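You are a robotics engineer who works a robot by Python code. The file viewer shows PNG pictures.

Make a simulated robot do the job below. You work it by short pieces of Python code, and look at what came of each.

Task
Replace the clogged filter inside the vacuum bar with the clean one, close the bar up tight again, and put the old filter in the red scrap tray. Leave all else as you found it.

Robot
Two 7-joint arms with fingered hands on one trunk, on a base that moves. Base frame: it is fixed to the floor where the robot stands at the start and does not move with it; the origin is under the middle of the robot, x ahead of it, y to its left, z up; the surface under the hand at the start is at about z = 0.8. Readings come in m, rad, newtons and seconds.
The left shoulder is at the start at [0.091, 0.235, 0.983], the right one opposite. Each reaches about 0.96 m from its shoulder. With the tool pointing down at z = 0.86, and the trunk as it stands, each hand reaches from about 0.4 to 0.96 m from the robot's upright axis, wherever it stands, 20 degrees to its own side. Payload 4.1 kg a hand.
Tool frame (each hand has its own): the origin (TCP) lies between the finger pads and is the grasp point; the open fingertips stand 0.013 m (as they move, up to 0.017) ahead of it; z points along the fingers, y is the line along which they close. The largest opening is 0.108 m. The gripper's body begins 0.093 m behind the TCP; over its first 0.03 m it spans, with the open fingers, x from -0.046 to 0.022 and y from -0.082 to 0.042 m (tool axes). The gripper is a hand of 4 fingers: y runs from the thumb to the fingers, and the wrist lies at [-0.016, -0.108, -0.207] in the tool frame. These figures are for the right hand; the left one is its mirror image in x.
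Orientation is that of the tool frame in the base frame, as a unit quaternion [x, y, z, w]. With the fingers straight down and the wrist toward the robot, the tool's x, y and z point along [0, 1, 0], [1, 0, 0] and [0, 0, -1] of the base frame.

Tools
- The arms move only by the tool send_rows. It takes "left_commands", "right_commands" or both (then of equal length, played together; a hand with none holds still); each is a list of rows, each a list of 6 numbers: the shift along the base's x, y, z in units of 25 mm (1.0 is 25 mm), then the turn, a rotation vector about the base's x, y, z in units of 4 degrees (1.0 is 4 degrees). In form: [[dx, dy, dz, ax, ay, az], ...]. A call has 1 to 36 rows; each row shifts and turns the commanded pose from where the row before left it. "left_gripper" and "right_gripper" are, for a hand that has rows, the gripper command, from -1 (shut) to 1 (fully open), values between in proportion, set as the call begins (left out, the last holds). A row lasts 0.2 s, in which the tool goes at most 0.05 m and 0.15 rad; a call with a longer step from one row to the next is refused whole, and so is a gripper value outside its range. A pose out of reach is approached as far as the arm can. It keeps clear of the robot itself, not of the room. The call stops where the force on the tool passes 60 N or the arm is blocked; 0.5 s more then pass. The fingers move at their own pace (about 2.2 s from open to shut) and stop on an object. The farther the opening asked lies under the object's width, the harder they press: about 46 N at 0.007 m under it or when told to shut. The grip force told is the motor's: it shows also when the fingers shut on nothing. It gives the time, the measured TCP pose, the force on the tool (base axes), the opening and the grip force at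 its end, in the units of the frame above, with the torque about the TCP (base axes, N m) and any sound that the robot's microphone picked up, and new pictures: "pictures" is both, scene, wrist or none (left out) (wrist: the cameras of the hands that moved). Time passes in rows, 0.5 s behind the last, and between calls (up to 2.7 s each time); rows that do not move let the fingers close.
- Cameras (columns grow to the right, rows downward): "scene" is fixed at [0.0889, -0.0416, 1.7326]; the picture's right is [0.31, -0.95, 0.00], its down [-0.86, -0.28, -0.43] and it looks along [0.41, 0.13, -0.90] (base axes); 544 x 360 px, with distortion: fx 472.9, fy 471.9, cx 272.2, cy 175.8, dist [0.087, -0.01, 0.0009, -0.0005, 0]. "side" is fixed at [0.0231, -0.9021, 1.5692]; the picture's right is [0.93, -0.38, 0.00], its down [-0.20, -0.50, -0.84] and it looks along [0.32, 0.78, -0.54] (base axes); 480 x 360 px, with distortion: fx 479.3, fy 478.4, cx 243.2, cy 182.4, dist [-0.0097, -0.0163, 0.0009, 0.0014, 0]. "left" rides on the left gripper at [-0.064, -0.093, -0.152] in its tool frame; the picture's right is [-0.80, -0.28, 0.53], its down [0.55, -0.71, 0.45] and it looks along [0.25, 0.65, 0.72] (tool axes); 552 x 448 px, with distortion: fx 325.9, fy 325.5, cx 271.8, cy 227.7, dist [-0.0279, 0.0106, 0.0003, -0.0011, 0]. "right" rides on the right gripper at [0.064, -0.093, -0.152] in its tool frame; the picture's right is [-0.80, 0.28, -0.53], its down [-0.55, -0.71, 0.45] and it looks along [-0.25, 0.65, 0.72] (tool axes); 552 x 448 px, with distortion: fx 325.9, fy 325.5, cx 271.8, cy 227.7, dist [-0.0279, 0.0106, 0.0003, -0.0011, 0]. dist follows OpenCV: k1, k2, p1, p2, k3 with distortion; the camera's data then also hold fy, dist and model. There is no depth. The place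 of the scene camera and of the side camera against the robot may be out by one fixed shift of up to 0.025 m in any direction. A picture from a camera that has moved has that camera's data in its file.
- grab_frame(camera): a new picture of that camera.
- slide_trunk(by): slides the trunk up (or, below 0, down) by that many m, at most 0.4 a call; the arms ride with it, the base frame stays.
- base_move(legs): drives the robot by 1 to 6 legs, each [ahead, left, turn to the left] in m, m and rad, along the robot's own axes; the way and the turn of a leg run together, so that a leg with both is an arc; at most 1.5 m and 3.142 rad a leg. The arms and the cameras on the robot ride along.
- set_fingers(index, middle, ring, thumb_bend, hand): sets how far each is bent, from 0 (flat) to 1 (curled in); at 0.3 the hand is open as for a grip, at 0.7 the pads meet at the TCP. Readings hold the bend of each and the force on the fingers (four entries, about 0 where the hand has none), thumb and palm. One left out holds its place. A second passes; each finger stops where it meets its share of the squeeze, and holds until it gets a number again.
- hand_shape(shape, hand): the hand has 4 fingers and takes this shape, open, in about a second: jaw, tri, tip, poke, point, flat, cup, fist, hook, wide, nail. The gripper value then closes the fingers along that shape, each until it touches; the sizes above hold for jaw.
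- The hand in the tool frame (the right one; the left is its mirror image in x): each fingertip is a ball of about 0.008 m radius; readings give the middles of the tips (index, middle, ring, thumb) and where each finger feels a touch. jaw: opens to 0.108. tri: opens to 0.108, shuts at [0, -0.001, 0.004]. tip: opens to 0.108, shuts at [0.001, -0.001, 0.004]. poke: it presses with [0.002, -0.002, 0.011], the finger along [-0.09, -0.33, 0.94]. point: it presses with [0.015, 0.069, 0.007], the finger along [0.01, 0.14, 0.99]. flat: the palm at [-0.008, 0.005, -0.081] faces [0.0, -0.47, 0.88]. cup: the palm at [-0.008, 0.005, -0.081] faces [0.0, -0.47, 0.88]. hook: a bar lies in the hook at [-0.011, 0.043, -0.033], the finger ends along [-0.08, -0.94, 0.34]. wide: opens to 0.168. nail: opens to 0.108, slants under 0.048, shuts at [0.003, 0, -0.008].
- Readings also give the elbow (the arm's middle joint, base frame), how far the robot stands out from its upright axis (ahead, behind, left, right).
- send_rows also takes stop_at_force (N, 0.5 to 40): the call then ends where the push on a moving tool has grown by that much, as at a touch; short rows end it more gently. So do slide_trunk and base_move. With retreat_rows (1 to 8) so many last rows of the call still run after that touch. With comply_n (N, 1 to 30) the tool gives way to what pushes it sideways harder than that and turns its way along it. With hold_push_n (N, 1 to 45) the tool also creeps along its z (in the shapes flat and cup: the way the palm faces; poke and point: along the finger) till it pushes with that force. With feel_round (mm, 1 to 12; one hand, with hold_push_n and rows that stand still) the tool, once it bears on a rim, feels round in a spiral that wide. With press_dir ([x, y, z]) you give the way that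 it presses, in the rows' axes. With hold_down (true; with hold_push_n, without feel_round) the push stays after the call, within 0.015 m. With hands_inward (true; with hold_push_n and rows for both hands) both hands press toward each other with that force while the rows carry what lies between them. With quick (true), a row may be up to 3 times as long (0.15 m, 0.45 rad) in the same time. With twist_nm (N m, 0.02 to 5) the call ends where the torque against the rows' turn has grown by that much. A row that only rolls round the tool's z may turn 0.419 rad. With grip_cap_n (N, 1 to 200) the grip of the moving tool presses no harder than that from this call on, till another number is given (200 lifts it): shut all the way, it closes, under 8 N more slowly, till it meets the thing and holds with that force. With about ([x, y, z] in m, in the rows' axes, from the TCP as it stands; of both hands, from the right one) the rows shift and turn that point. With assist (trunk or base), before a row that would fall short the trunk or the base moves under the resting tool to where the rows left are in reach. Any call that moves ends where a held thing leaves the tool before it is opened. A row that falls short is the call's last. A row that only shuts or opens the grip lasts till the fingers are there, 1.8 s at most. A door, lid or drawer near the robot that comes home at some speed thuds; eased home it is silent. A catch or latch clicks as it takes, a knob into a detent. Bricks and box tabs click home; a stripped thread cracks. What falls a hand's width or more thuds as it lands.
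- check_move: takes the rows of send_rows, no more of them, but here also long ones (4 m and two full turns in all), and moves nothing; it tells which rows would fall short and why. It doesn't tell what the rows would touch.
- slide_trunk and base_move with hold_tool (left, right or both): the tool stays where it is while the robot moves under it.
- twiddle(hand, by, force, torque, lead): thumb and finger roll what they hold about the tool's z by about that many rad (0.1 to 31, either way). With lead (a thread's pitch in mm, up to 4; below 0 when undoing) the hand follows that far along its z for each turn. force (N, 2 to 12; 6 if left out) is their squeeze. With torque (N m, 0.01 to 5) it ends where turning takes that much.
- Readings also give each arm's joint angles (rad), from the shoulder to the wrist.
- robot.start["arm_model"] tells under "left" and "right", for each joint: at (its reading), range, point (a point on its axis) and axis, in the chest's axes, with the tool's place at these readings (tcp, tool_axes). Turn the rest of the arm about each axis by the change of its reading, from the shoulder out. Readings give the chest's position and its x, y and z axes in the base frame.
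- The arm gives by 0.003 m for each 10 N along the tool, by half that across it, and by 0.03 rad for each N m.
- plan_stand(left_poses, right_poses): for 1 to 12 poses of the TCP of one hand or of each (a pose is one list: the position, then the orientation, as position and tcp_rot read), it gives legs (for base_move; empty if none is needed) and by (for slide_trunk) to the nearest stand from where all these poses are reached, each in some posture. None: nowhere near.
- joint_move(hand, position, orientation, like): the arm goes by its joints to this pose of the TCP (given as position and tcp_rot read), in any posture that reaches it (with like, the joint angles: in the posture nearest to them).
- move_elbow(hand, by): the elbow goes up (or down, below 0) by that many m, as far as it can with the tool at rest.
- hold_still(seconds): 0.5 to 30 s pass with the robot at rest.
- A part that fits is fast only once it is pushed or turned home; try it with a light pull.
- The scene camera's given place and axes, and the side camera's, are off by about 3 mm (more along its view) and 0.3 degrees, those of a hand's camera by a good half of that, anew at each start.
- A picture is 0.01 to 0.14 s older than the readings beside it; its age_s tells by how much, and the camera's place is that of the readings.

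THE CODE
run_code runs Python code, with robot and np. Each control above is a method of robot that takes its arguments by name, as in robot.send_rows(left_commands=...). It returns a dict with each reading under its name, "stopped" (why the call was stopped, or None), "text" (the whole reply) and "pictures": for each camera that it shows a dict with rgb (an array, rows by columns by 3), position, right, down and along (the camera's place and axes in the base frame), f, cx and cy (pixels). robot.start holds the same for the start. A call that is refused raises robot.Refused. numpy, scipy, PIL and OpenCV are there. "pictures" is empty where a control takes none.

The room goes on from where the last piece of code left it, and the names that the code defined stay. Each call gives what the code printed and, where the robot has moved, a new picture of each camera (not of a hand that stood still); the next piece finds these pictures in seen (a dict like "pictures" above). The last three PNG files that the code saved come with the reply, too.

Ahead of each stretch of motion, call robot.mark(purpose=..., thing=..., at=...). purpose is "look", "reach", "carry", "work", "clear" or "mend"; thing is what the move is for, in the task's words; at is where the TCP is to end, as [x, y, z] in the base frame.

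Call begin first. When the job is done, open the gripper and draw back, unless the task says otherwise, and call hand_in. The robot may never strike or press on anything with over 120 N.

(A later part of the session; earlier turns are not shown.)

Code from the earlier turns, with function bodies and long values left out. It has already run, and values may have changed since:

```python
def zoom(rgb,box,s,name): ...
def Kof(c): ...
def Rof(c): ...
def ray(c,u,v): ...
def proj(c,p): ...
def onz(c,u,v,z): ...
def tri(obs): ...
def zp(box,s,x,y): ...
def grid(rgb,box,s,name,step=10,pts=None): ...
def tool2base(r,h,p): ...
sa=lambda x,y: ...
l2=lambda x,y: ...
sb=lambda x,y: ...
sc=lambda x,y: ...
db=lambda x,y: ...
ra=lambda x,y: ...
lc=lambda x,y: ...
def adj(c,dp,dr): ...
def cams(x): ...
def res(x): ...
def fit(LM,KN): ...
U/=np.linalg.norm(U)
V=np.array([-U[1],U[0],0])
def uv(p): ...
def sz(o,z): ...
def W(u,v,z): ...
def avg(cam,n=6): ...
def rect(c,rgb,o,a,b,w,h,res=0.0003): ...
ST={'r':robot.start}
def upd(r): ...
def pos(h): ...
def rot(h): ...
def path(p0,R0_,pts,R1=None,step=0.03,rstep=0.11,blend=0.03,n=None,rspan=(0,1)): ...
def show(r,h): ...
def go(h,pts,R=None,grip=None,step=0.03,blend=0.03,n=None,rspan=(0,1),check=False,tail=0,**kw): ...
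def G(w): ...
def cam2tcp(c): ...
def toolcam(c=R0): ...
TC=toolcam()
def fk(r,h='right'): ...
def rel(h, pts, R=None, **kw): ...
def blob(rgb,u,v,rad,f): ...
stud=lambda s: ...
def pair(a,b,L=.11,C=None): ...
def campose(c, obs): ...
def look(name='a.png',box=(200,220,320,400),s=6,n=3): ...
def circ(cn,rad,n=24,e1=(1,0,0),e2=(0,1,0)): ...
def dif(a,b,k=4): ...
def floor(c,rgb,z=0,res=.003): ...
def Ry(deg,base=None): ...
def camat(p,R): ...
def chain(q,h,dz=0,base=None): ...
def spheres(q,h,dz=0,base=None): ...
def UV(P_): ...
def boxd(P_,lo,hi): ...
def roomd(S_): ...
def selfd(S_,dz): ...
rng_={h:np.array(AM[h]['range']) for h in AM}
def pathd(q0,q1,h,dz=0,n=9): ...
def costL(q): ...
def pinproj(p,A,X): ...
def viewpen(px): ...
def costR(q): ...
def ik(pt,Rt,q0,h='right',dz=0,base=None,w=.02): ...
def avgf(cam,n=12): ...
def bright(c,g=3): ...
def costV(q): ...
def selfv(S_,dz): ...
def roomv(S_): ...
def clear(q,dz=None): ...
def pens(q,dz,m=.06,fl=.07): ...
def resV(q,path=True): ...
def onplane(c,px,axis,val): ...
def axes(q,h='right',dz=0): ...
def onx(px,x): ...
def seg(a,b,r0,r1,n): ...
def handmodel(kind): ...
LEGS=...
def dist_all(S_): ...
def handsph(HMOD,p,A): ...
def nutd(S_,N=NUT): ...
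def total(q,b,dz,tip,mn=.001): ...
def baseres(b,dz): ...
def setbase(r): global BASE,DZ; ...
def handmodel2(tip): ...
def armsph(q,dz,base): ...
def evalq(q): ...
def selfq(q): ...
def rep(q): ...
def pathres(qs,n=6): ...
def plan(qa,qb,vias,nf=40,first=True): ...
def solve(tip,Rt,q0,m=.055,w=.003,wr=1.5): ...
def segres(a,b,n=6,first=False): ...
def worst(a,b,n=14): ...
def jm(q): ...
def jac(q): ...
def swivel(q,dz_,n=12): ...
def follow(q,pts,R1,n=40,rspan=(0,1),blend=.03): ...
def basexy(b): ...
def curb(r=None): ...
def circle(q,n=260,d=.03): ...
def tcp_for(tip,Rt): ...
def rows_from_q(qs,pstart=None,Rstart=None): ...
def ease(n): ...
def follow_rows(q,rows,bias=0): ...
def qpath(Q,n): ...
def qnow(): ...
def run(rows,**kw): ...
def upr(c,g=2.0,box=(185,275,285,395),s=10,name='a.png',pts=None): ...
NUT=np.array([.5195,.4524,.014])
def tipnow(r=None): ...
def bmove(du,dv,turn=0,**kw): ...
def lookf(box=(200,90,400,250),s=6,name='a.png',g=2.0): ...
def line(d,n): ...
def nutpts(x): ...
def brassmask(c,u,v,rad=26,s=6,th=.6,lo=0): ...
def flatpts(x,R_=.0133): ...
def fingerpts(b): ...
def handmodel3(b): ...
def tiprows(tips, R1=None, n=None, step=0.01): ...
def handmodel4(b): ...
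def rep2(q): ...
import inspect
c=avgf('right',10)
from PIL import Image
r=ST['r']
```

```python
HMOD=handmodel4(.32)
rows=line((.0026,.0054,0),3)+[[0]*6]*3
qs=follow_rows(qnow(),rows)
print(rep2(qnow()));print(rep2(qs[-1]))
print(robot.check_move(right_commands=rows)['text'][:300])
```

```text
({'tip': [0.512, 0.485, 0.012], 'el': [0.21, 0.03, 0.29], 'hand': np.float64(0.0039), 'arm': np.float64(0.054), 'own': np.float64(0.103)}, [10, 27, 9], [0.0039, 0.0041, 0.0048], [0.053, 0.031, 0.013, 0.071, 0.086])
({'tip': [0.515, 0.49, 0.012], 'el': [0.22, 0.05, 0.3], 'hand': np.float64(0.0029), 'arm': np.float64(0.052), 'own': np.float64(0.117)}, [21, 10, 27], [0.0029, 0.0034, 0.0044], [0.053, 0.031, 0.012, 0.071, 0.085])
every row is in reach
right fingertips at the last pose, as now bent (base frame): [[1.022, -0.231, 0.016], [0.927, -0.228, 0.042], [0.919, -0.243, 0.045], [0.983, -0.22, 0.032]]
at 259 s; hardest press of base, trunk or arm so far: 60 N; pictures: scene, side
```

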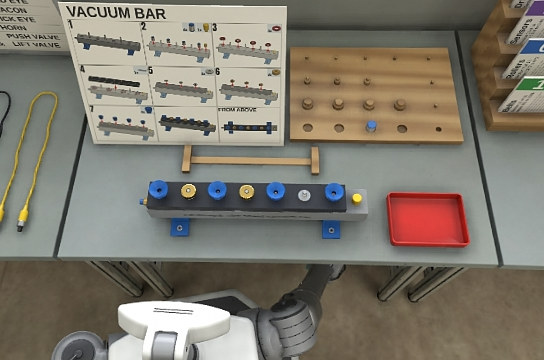

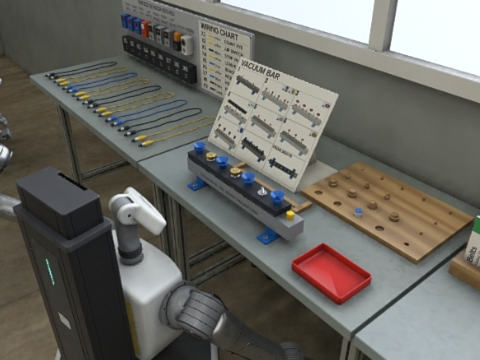

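```python
robot.mark(purpose='mend',thing='fallen nut',at=list(pos('right')+.0026*U+.0054*V))
r=run(rows,stop_at_force=10)
print(tipnow(),r['right_bend'],r['right_touch'],r['right_finger forces'],r.get('right_mean force'))
c=avgf('right',8);grid(bright(c,2.5),(235,185,315,265),12,'a.png',5)
```

```text
t 260.3 stopped None | uv [ 0.4889  0.4327 -0.0081] rot err [  4.46 -24.86 -32.25] F [1.3, 0.3, 2.8] T [-0.06, -0.14, 0.0] open 0.0283 ff 1.6 [3.1, 0.0, 0.0, 0.1, 0.0, 0.0]
   > left_mean force: [-0.02, -0.24, 0.39]
   > right_mean force: [1.43, 0.3, 2.89]
   > right_touch: [[0.0084, 0.0604, 0.0068], -, -, -]
   > right joints allow a turn about the tool's z of: [0.0, 0.0]
   > hardest press of base, trunk or arm so far: 60 N
   > stops so far: 1
[ 0.553  0.445  0.826  0.426 -0.148 -0.052  0.129] {'tip': [0.513, 0.489, 0.01], 'el': [0.22, 0.04, 0.3], 'hand': np.float64(0.0021), 'arm': np.float64(0.054), 'own': np.float64(0.115)}
[0.5139 0.4882 0.0175] [0.27, 0.99, 1.0, 0.99] [[0.0084, 0.0604, 0.0068], None, None, None] [3.1, 0.0, 0.0, 0.1, 0.0, 0.0] [1.43, 0.3, 2.89]
at 260 s; hardest press of base, trunk or arm so far: 60 N; pictures: scene, right, side, a.png
```

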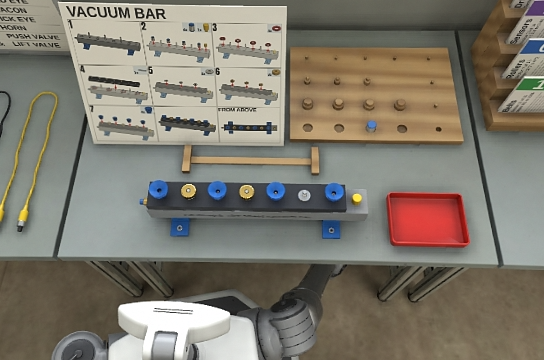

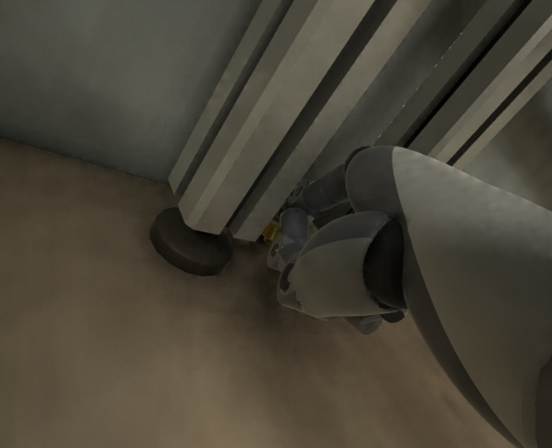

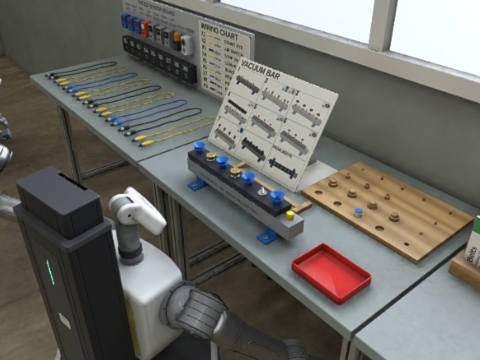

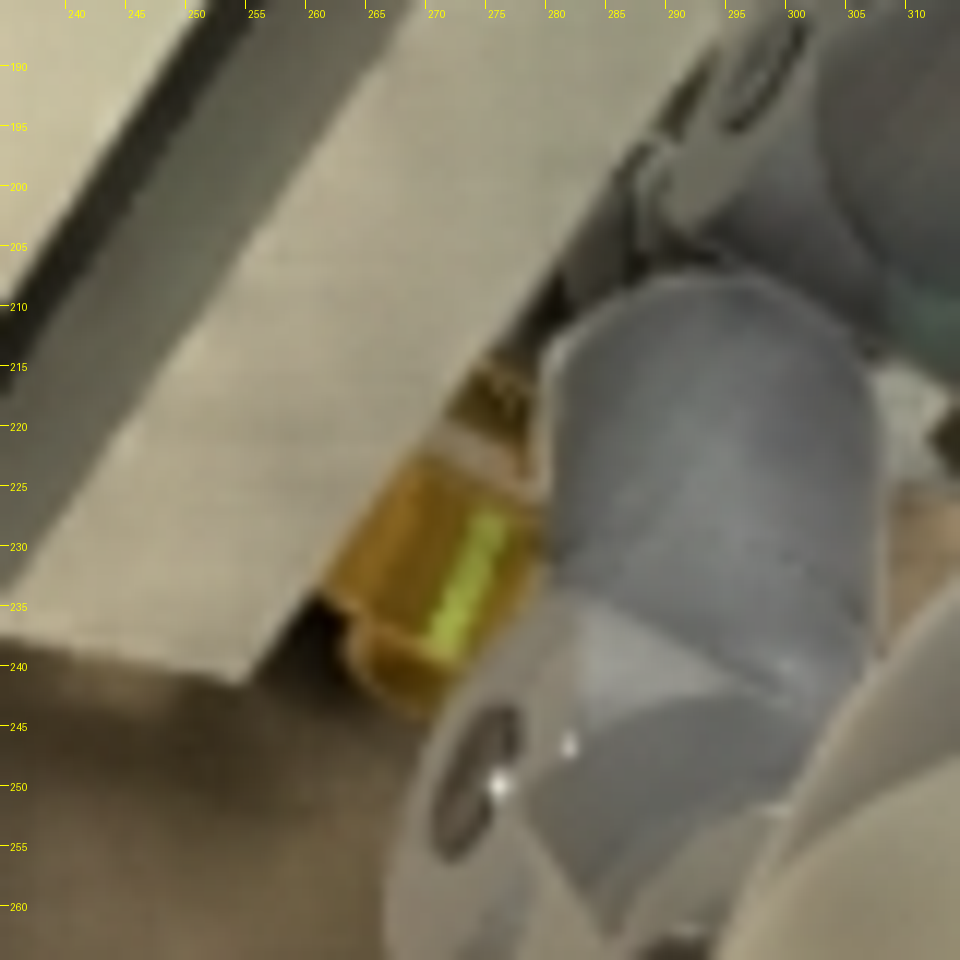

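```python
def nrm(r=None):
    r=r or ST['r'];t=r['right_touch'][0]
    if t is None: return None
    a=uv(tool2base(r,'right',t));b=tipnow(r);return a.round(4),(a-b).round(4)
print(nrm())
r=upd(robot.set_fingers(index=.38,hand='right'));show(r,'right')
print(tipnow(),r['right_bend'],nrm(),r['right_finger forces'])
c=avgf('right',8);grid(bright(c,2.5),(235,185,315,265),12,'a.png',5)
```

```text
(array([0.5134, 0.4854, 0.0114]), array([-0.0005, -0.0028, -0.006 ]))
t 261.2 stopped None | uv [ 0.4898  0.4323 -0.0088] rot err [  4.43 -24.7  -32.25] F [1.2, -0.5, 2.1] T [-0.02, -0.14, 0.04] open 0.0289 ff 1.4 [2.3, 0.0, 0.0, 0.0, 0.0, 0.0]
   > left_mean force: [-0.32, 0.06, 0.14]
   > right_mean force: [1.19, 0.19, 2.34]
   > right_touch: [[0.0079, 0.0613, 0.0065], -, -, -]
   > hardest press of base, trunk or arm so far: 60 N
   > stops so far: 1
[0.5156 0.4881 0.0173] [0.27, 0.99, 1.0, 0.99] (array([0.5152, 0.4854, 0.0112]), array([-0.0003, -0.0027, -0.0062])) [2.3, 0.0, 0.0, 0.0, 0.0, 0.0]
at 261 s; hardest press of base, trunk or arm so far: 60 N; pictures: scene, side, a.png
```

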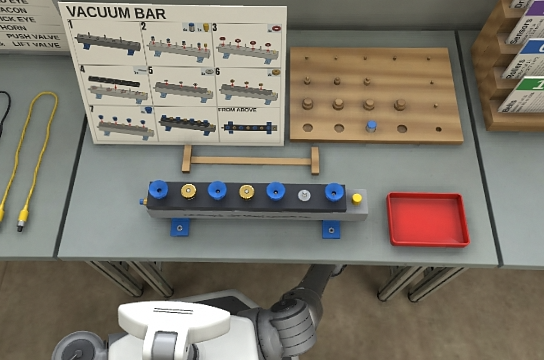

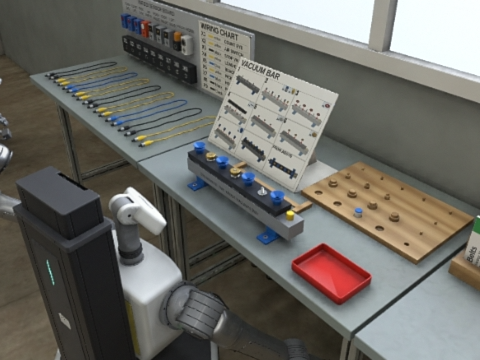

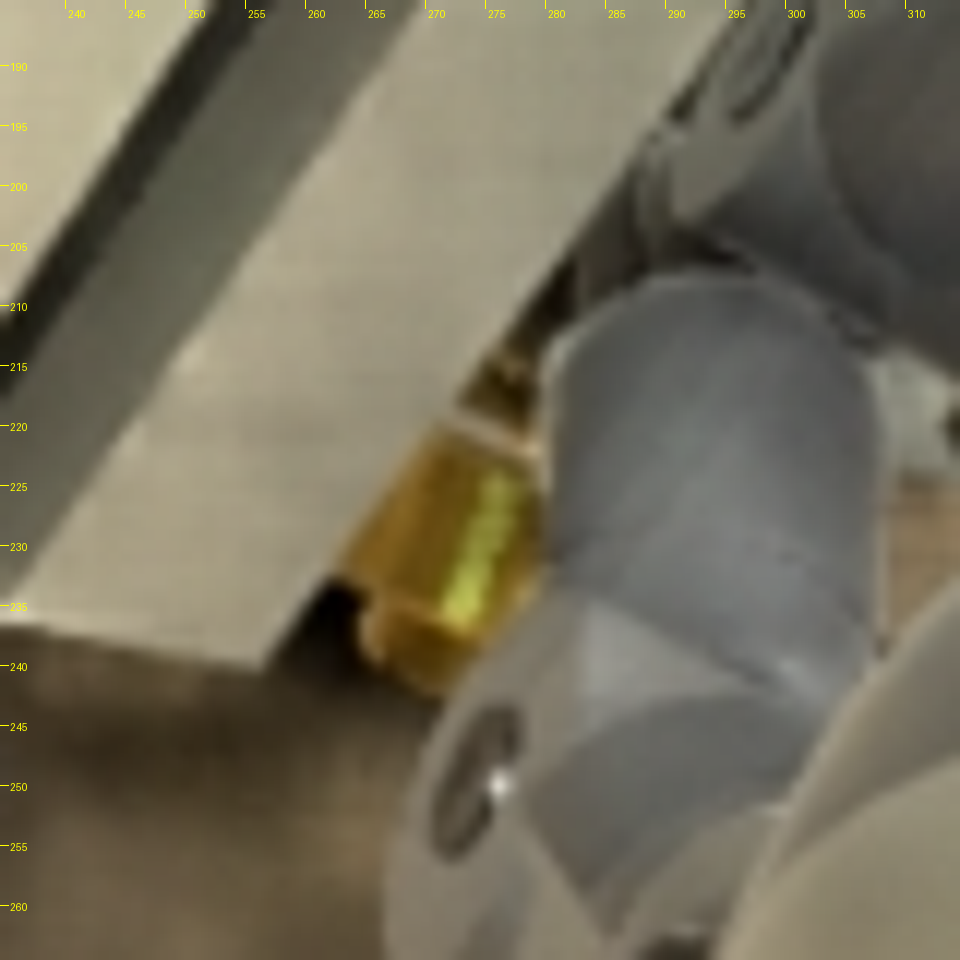

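```python
r=upd(robot.set_fingers(index=.21,hand='right'));show(r,'right')
print(tipnow(),r['right_bend'],nrm(),r['right_finger forces'])
c=avgf('right',3);c=avgf('right',8);grid(bright(c,2.5),(235,185,315,265),12,'a.png',5)
```

```text
t 262.1 stopped None | uv [ 0.4896  0.4319 -0.0096] rot err [  4.39 -24.38 -32.43] F [-0.1, 0.0, -0.3] T [0.0, -0.01, 0.01] open 0.034 ff 0.0 [0.1, 0.1, 0.1, 0.0, 0.0, 0.0]
   > left_mean force: [0.21, -0.12, -0.17]
   > right_mean force: [0.16, -0.02, 0.38]
   > hardest press of base, trunk or arm so far: 60 N
   > stops so far: 1
Traceback (most recent call last):
  File "code92", line 2, in <module>
    print(tipnow(),r['right_bend'],nrm(),r['right_finger forces'])
                                   ~~~^^
  File "code91", line 2, in nrm
    r=r or ST['r'];t=r['right_touch'][0]
                     ~^^^^^^^^^^^^^^^
KeyError: 'right_touch'
at 262 s; hardest press of base, trunk or arm so far: 60 N; pictures: scene, right, side
```

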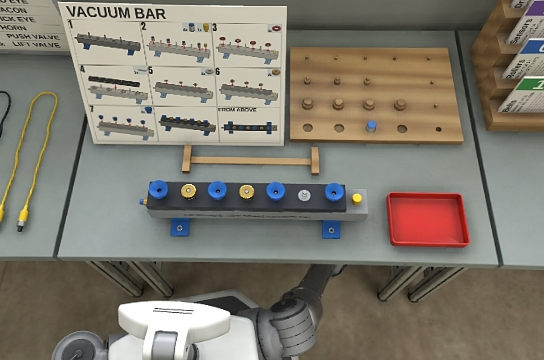

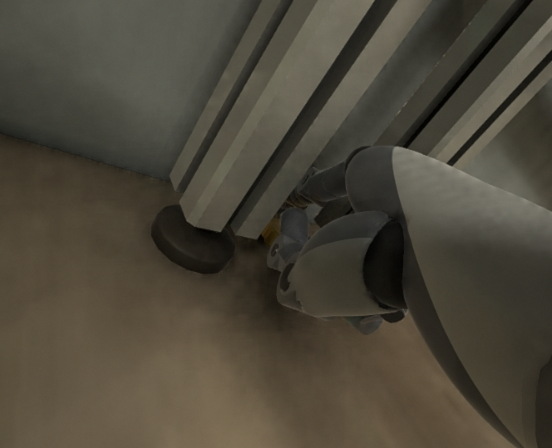

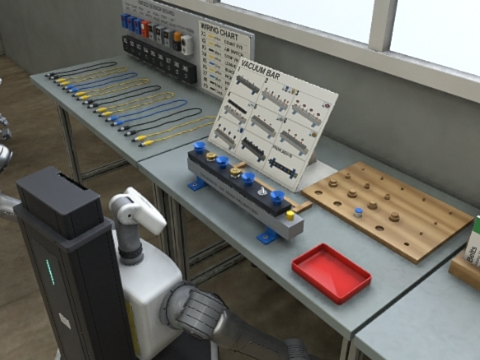

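```python
def nrm(r=None):
    r=r or ST['r'];t=r.get('right_touch',[None])[0]
    if t is None: return None
    a=uv(tool2base(r,'right',t));b=tipnow(r);return a.round(4),(a-b).round(4)
print(tipnow(),r['right_bend'])
c=avgf('right',8);grid(bright(c,2.5),(235,185,315,265),12,'a.png',5)
```

```text
[0.5187 0.493  0.0255] [0.21, 0.99, 1.0, 0.99]
at 262 s; hardest press of base, trunk or arm so far: 60 N; pictures: a.png
```

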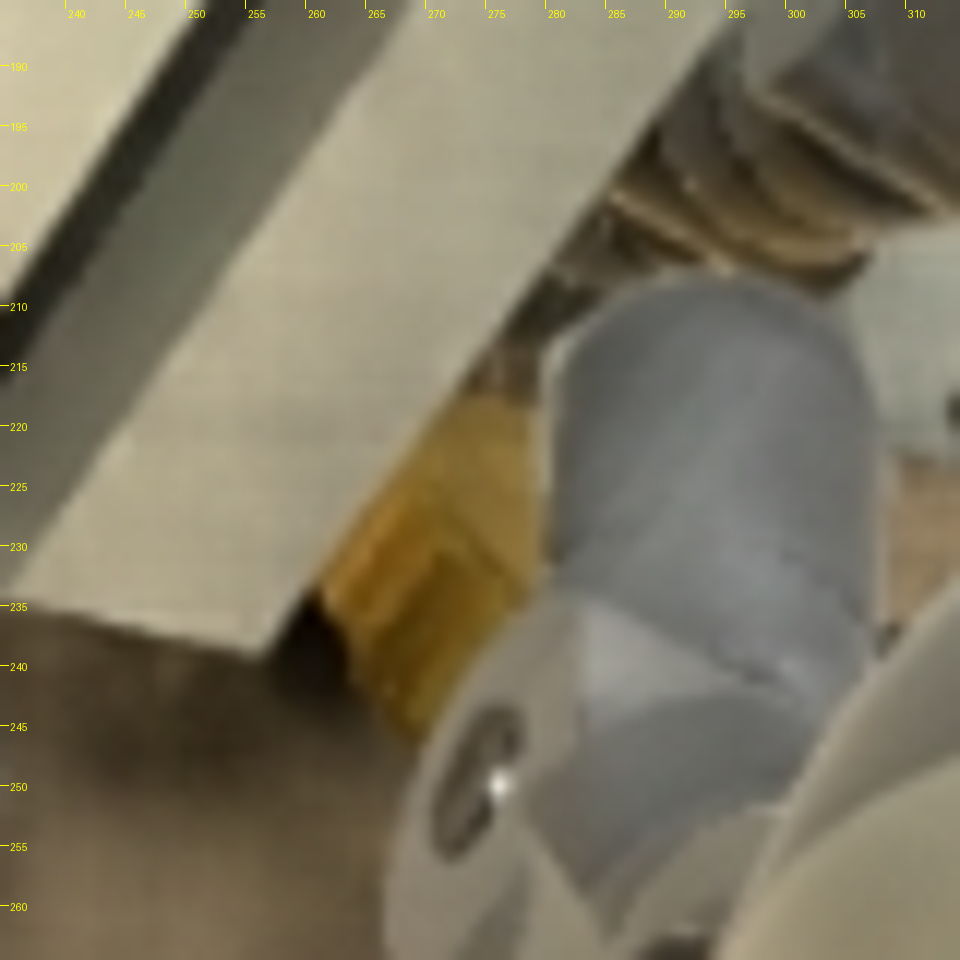

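```python
r=upd(robot.set_fingers(index=.38,hand='right'));show(r,'right')
print(tipnow(),r['right_bend'],nrm(),r['right_finger forces'])
c=avgf('right',2);c=avgf('right',8);grid(bright(c,2.5),(235,185,315,265),12,'a.png',5)
```

```text
t 263.4 stopped None | uv [ 0.4897  0.4322 -0.0092] rot err [  4.41 -24.54 -32.42] F [0.8, -0.8, 1.8] T [0.03, -0.05, 0.0] open 0.0193 ff 0.8 [1.0, 0.1, 0.0, 0.0, 0.0, 0.0]
   > left_mean force: [0.19, -0.16, -0.21]
   > right_mean force: [0.46, 0.16, 0.78]
   > right_touch: [[0.0065, 0.0424, 0.0062], -, -, -]
   > hardest press of base, trunk or arm so far: 60 N
   > stops so far: 1
[0.5062 0.4726 0.0058] [0.42, 0.99, 1.0, 0.99] (array([0.5068, 0.4701, 0.003 ]), array([ 0.0006, -0.0025, -0.0028])) [1.0, 0.1, 0.0, 0.0, 0.0, 0.0]
at 263 s; hardest press of base, trunk or arm so far: 60 N; pictures: scene, right, side, a.png
```

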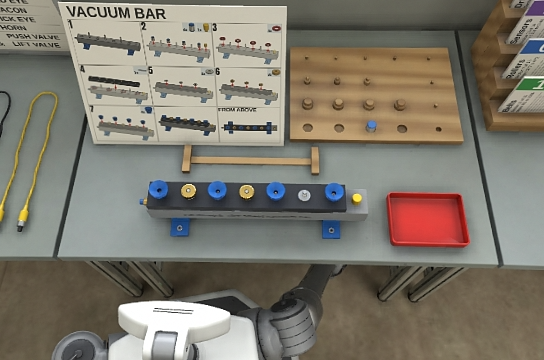

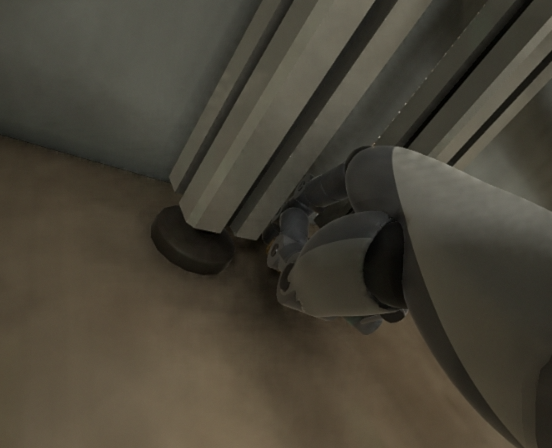

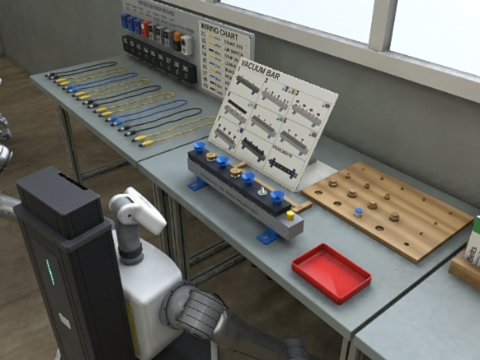

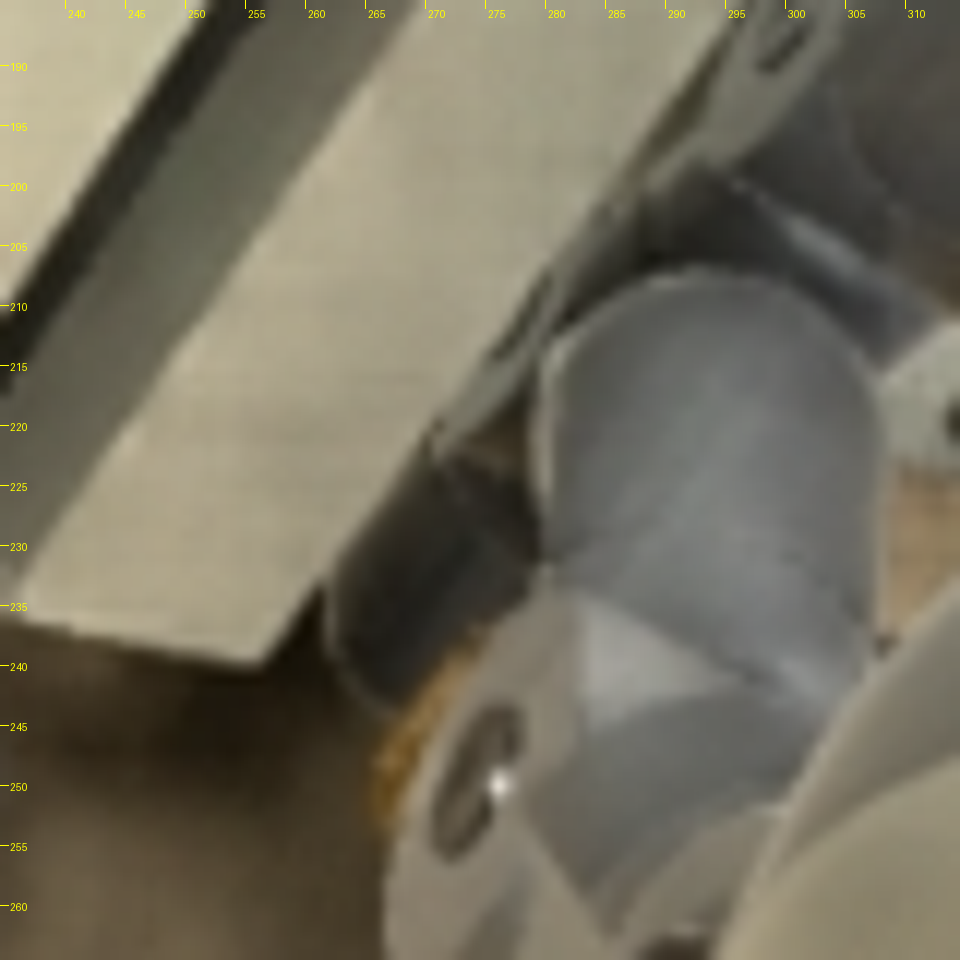

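```python
print(uv(c['position']))
for px in [(265,249),(275,251),(286,252),(286,260)]:
    print(px,uv(onz(c,px[0],px[1],.008)))
print(rep2(qnow()))
def nutpx(c,u,v):
    P_=[W(u+.0132*np.cos(a),v+.0132*np.sin(a),z) for a in np.linspace(0,6.28,24) for z in(.004,.0135)]
    return proj(c,P_)
grid(bright(c,3),(235,205,315,285),12,'a.png',5,nutpx(c,.503,.454))
Image.fromarray(np.clip(bright(c,2.5),0,255).astype(np.uint8)).resize((1104,896),Image.LANCZOS).save('b.png')
```

```text
[0.3626 0.3371 0.0954]
(265, 249) [0.4862 0.4506 0.008 ]
(275, 251) [0.4941 0.4504 0.008 ]
(286, 252) [0.5041 0.4515 0.008 ]
(286, 260) [0.4993 0.4438 0.008 ]
({'tip': [0.513, 0.491, 0.01], 'el': [0.22, 0.05, 0.3], 'hand': np.float64(0.0017), 'arm': np.float64(0.052), 'own': np.float64(0.117)}, [10, 27, 0], [0.0017, 0.0027, 0.0035], [0.054, 0.032, 0.012, 0.071, 0.086])
at 263 s; hardest press of base, trunk or arm so far: 60 N; pictures: a.png, b.png
```

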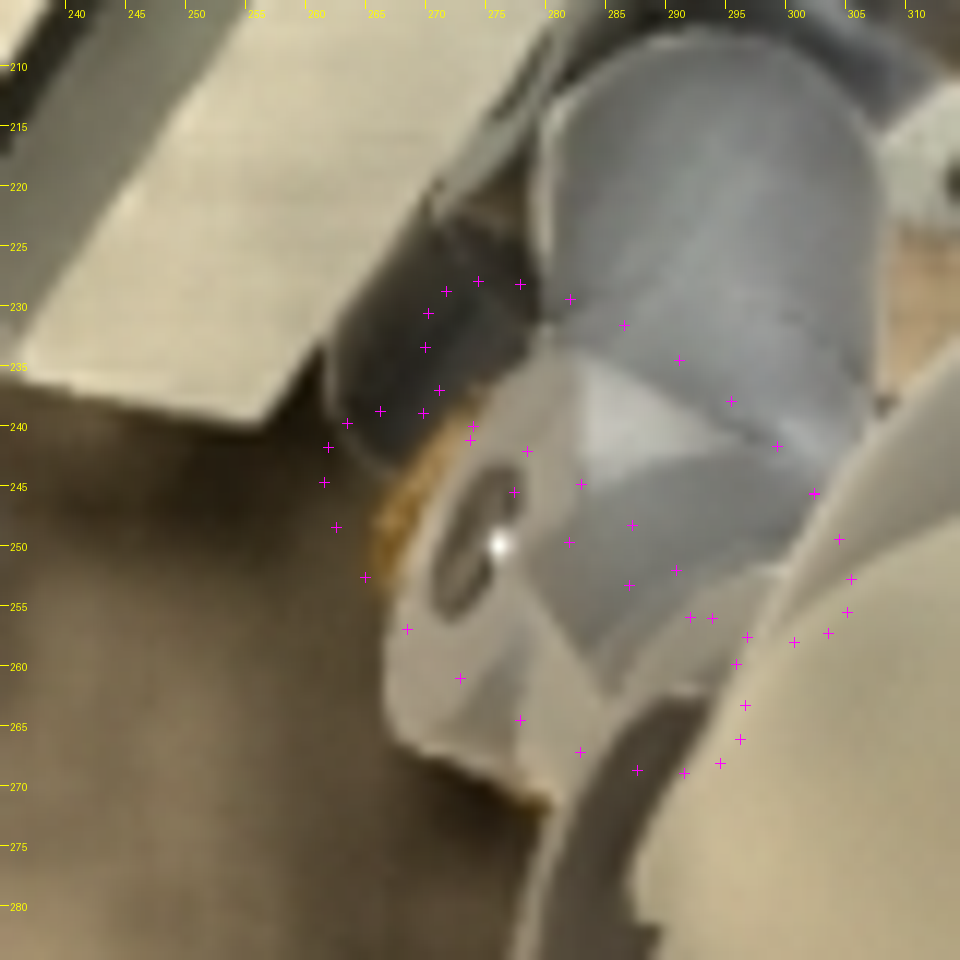

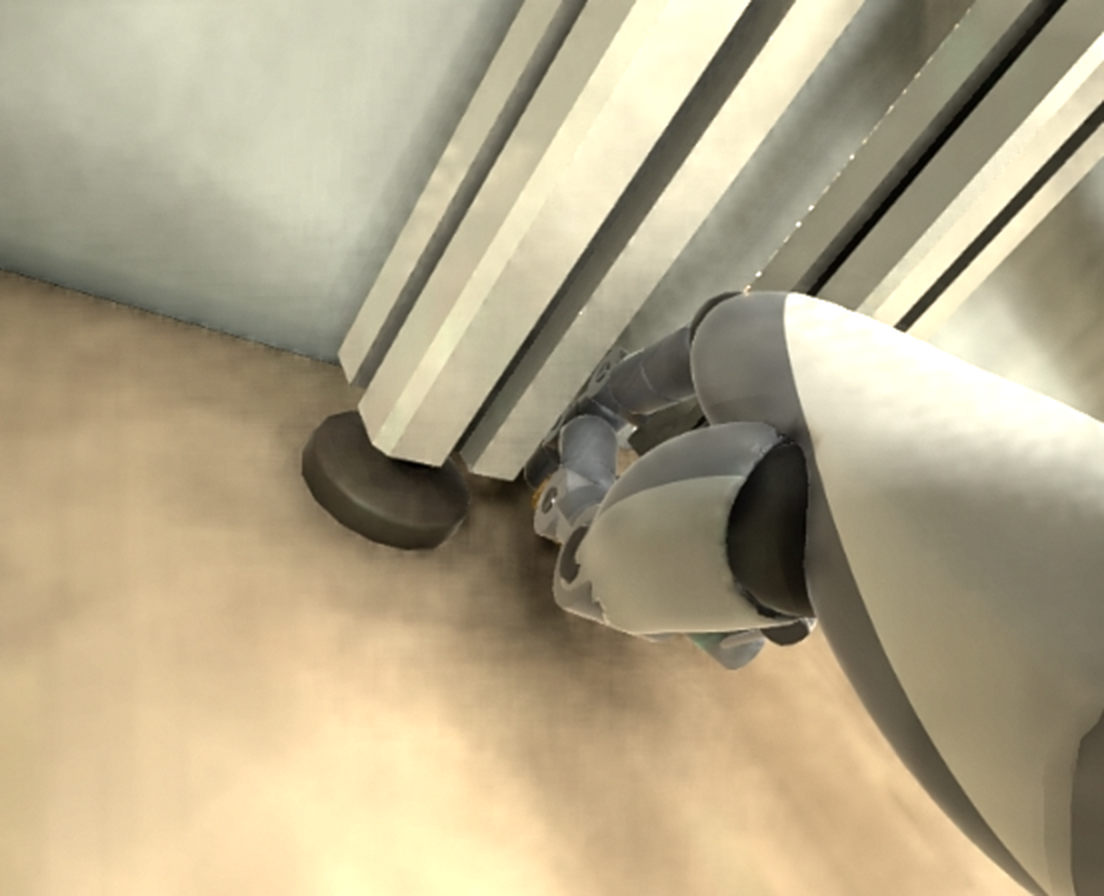

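```python
HMOD=handmodel4(.40)
rows=line((-.004,-.06,0.0005),12)
qs=follow_rows(qnow(),rows)
for q in qs[::3]: print(q.round(2),rep2(q))
print(robot.check_move(right_commands=rows)['text'][:300])
```

```text
[ 0.56  0.45  0.83  0.42 -0.15 -0.05  0.13] ({'tip': [0.507, 0.483, 0.002], 'el': [0.22, 0.05, 0.3], 'hand': np.float64(-0.0052), 'arm': np.float64(0.052), 'own': np.float64(0.117)}, [0, 10, 1], [-0.0052, 0.0017, 0.002], [0.054, 0.032, 0.012, 0.071, 0.086])
[ 0.47  0.4   0.75  0.59 -0.12 -0.13  0.19] ({'tip': [0.506, 0.468, 0.002], 'el': [0.21, 0.02, 0.28], 'hand': np.float64(-0.0051), 'arm': np.float64(0.056), 'own': np.float64(0.089)}, [0, 1, 9], [-0.0051, 0.0022, 0.0091], [0.054, 0.031, 0.013, 0.071, 0.086])
[ 0.41  0.37  0.71  0.71 -0.1  -0.18  0.21] ({'tip': [0.505, 0.453, 0.002], 'el': [0.21, -0.0, 0.26], 'hand': np.float64(-0.005), 'arm': np.float64(0.057), 'own': np.float64(0.069)}, [0, 1, 2], [-0.005, 0.0023, 0.0095], [0.053, 0.031, 0.013, 0.071, 0.086])
[ 0.35  0.35  0.69  0.8  -0.08 -0.22  0.23] ({'tip': [0.504, 0.438, 0.002], 'el': [0.21, -0.03, 0.25], 'hand': np.float64(-0.0048), 'arm': np.float64(0.059), 'own': np.float64(0.052)}, [0, 1, 2], [-0.0048, 0.0024, 0.0096], [0.053, 0.031, 0.013, 0.071, 0.086])
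[ 0.3   0.33  0.67  0.89 -0.06 -0.25  0.24] ({'tip': [0.503, 0.423, 0.002], 'el': [0.21, -0.04, 0.24], 'hand': np.float64(-0.0047), 'arm': np.float64(0.06), 'own': np.float64(0.037)}, [0, 1, 2], [-0.0047, 0.0025, 0.0098], [0.053, 0.031, 0.013, 0.071, 0.087])
every row is in reach
right fingertips at the last pose, as now bent (base frame): [[0.947, -0.24, 0.006], [0.868, -0.241, 0.042], [0.86, -0.256, 0.045], [0.924, -0.233, 0.032]]
at 263 s; hardest press of base, trunk or arm so far: 60 N; pictures: scene, side
```

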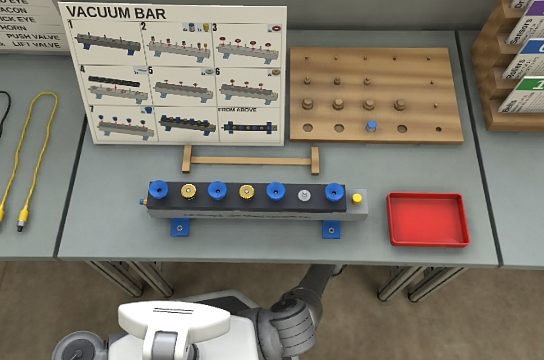

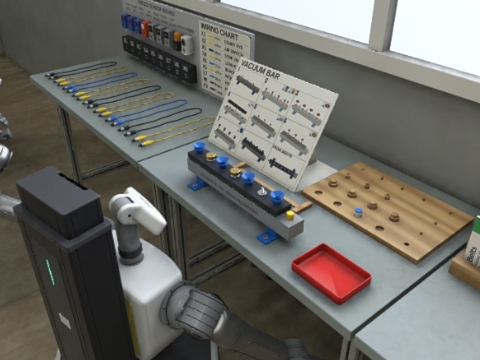

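```python
robot.mark(purpose='mend',thing='fallen nut',at=list(pos('right')-.004*U-.06*V))
r=run(rows,stop_at_force=12)
print(tipnow(),r['right_bend'],nrm(),r['right_finger forces'])
c=avgf('right',2);c=avgf('right',8);grid(bright(c,2.5),(215,165,335,285),8,'a.png',10)
```

```text
t 266.4 stopped None | uv [ 0.4835  0.3712 -0.0107] rot err [  4.41 -24.54 -32.42] F [0.8, 0.2, -0.3] T [0.0, -0.05, -0.05] open 0.0214 ff 0.1 [0.6, 0.0, 0.0, 0.0, 0.0, 0.2]
   > right_touch: [[0.0091, 0.0472, 0.0051], -, -, -]
   > right joints allow a turn about the tool's z of: [0.349, -0.524]
   > hardest press of base, trunk or arm so far: 60 N
   > stops so far: 1
[ 0.298  0.325  0.675  0.885 -0.059 -0.25   0.229] {'tip': [0.501, 0.421, -0.002], 'el': [0.2, -0.04, 0.23], 'hand': np.float64(-0.0091), 'arm': np.float64(0.063), 'own': np.float64(0.036)}
[0.5017 0.4149 0.0074] [0.39, 0.99, 1.0, 0.99] (array([0.5006, 0.4137, 0.0047]), array([-0.0011, -0.0012, -0.0027])) [0.6, 0.0, 0.0, 0.0, 0.0, 0.2]
at 266 s; hardest press of base, trunk or arm so far: 60 N; pictures: scene, right, side, a.png
```

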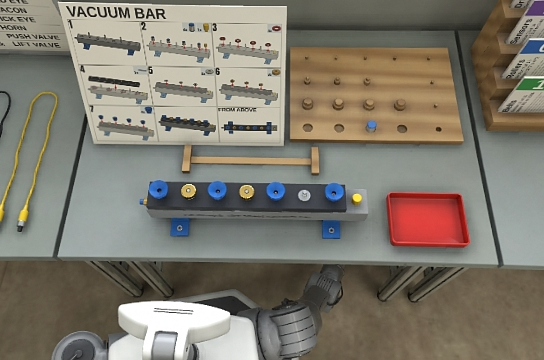

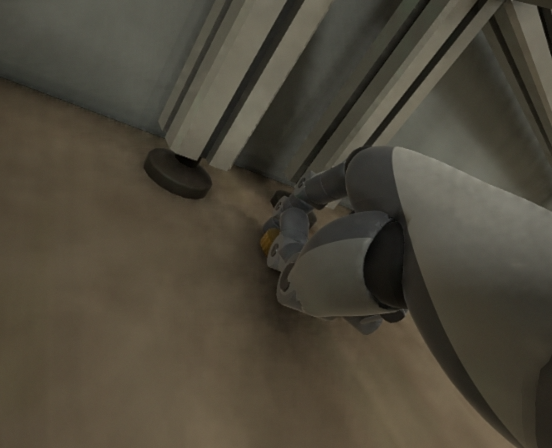

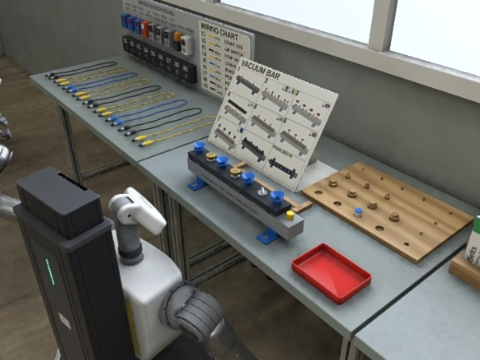

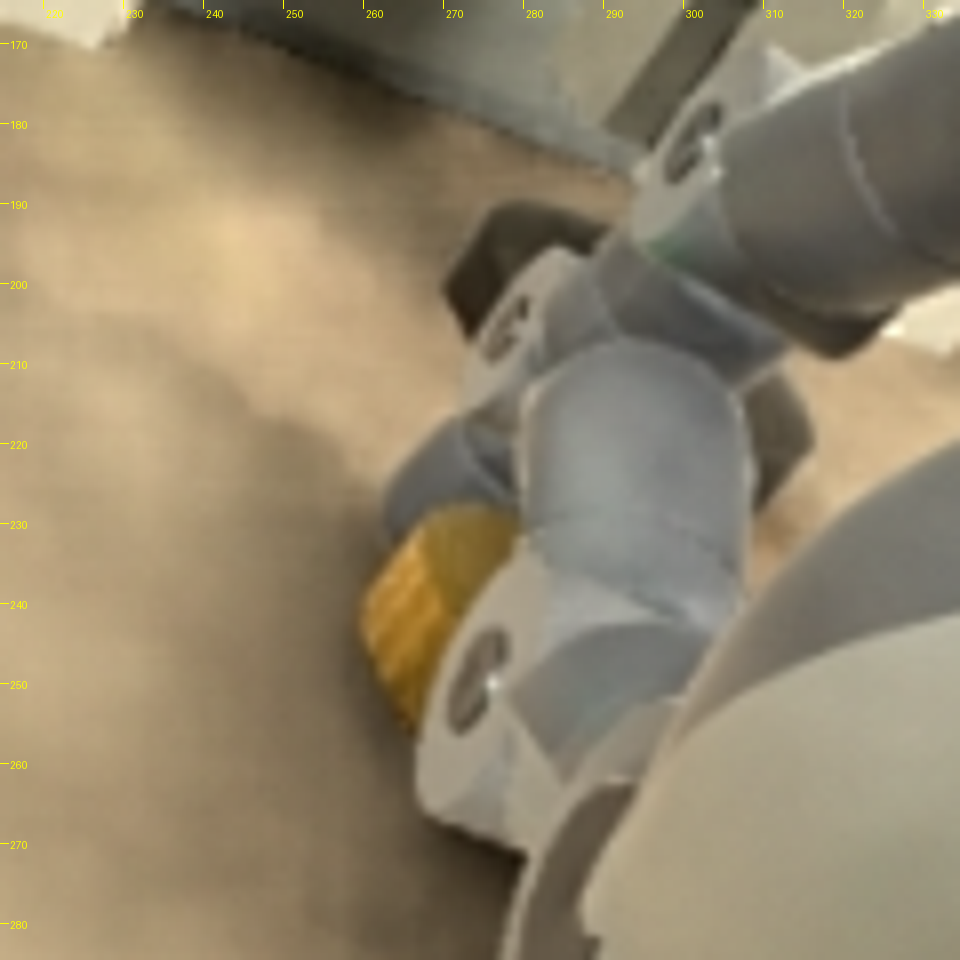

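```python
cp,cR=cam2tcp(c);print(uv(cp),uv(pos('right')))
grid(bright(c,3),(235,205,315,285),12,'a.png',5,nutpx(c,.496,.397))
print(UV(evalq(qnow())[1][-5:]).round(3),rng_['right'])
print(tipnow())
```

```text
[ 0.4839  0.3715 -0.0108] [ 0.4835  0.3712 -0.0107]
[[0.436 0.25  0.1  ]
 [0.417 0.218 0.12 ]
 [0.398 0.185 0.141]
 [0.357 0.277 0.092]
 [0.381 0.259 0.103]] [[-1.1519  2.9671]
 [-0.4014  2.5656]
 [-2.5656  2.5656]
 [ 0.0349  2.5133]
 [-2.8623  2.8623]
 [-2.0071  2.0071]
 [-3.002   3.002 ]]
[0.5017 0.4149 0.0074]
at 266 s; hardest press of base, trunk or arm so far: 60 N; pictures: a.png
```

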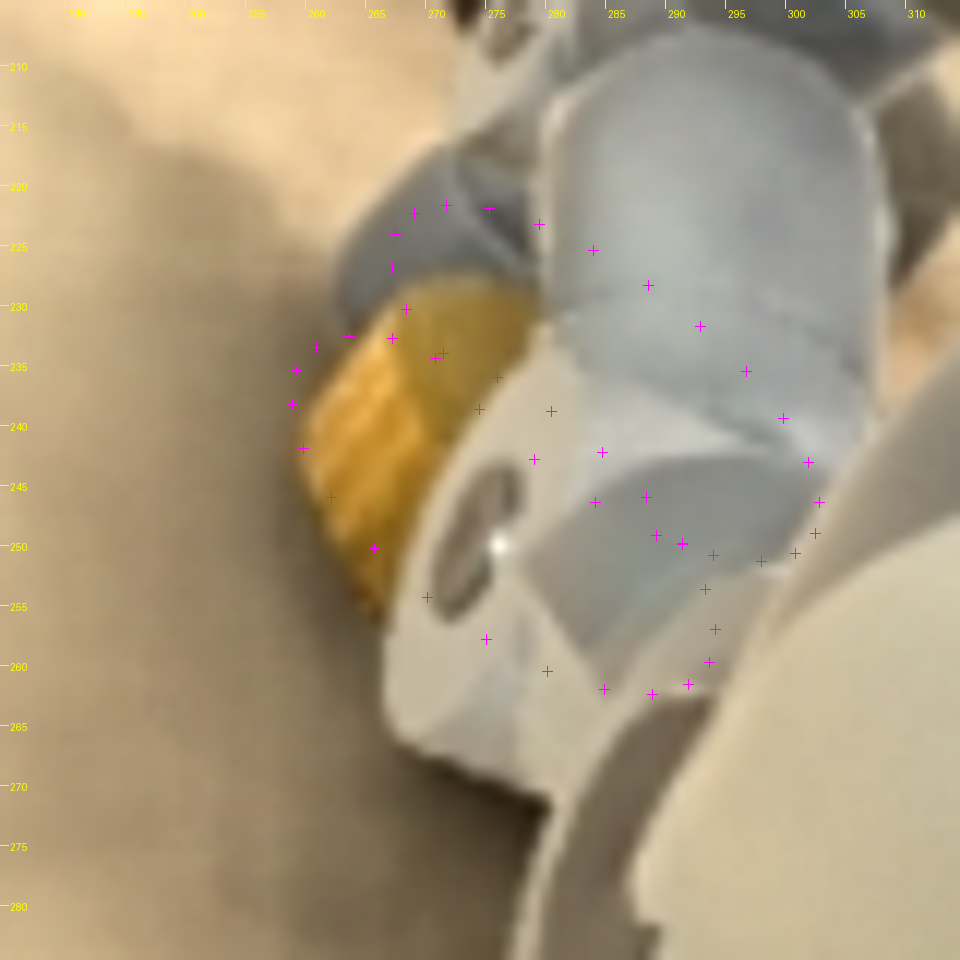

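```python
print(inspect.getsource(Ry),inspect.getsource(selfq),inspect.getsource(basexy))
az=np.radians(18)
rows=line((-.05*np.sin(az),-.05*np.cos(az),0.0003),10)
qs=follow_rows(qnow(),rows)
for q in qs[::5]: print(q.round(2),rep2(q))
print(robot.check_move(right_commands=rows)['text'][:300])
print(UV(evalq(qnow())[2]).round(3))
```

```text
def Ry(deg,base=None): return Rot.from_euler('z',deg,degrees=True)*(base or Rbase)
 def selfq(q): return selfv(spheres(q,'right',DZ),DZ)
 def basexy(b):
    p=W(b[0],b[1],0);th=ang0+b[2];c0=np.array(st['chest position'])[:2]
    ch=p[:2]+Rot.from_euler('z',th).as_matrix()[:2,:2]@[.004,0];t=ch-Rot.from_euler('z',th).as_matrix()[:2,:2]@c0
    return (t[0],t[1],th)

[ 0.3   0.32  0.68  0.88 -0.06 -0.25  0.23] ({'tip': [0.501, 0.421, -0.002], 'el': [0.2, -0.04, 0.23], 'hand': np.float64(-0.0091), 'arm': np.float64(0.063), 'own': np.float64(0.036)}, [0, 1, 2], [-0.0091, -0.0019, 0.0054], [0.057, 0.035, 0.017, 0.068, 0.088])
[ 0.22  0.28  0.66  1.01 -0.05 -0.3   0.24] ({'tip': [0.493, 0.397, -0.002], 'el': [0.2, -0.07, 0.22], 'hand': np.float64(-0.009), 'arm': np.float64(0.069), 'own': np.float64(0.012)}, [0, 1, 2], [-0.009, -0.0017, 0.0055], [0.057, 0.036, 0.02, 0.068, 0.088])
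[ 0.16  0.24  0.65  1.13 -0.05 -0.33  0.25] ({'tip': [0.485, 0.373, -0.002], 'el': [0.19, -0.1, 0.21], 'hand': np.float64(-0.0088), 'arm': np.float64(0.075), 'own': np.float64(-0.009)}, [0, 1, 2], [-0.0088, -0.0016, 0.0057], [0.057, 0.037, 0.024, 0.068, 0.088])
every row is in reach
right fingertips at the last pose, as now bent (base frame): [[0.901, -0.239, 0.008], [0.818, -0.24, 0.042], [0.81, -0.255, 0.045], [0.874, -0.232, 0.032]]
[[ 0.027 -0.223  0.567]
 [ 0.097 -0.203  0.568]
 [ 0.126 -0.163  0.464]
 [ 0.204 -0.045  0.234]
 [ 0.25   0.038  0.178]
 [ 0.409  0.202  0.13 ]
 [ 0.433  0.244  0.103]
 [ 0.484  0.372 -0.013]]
at 266 s; hardest press of base, trunk or arm so far: 60 N; pictures: scene, side
```

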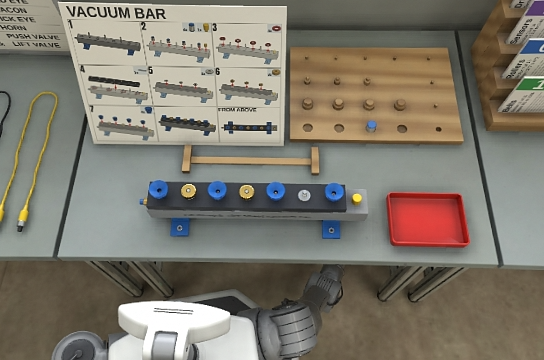

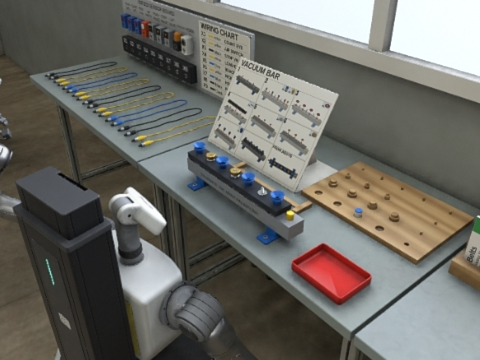

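```python
robot.mark(purpose='mend',thing='fallen nut',at=list(pos('right')-.05*np.sin(az)*U-.05*np.cos(az)*V))
r=run(rows,stop_at_force=12)
print(tipnow(),r['right_bend'],nrm(),r['right_finger forces'])
t=tipnow()
c=avgf('right',2);c=avgf('right',8);grid(bright(c,2.5),(215,185,335,305),8,'a.png',10,nutpx(c,t[0]-.006,t[1]-.020)+[0,3])
```

```text
t 268.8 stopped None | uv [ 0.4689  0.3243 -0.0095] rot err [  4.41 -24.54 -32.42] F [1.0, -0.4, 0.1] T [-0.01, 0.02, -0.01] open 0.0228 ff 0.2 [0.2, 0.0, 0.0, 0.0, 0.0, 0.0]
   > right joints allow a turn about the tool's z of: [0.524, -1.745]
   > hardest press of base, trunk or arm so far: 60 N
   > stops so far: 1
[ 0.159  0.246  0.648  1.124 -0.047 -0.33   0.251] {'tip': [0.487, 0.374, -0.001], 'el': [0.19, -0.1, 0.21], 'hand': np.float64(-0.0077), 'arm': np.float64(0.073), 'own': np.float64(-0.009)}
[0.4882 0.3685 0.0082] [0.38, 0.99, 1.0, 0.98] None [0.2, 0.0, 0.0, 0.0, 0.0, 0.0]
at 269 s; hardest press of base, trunk or arm so far: 60 N; pictures: scene, right, side, a.png
```

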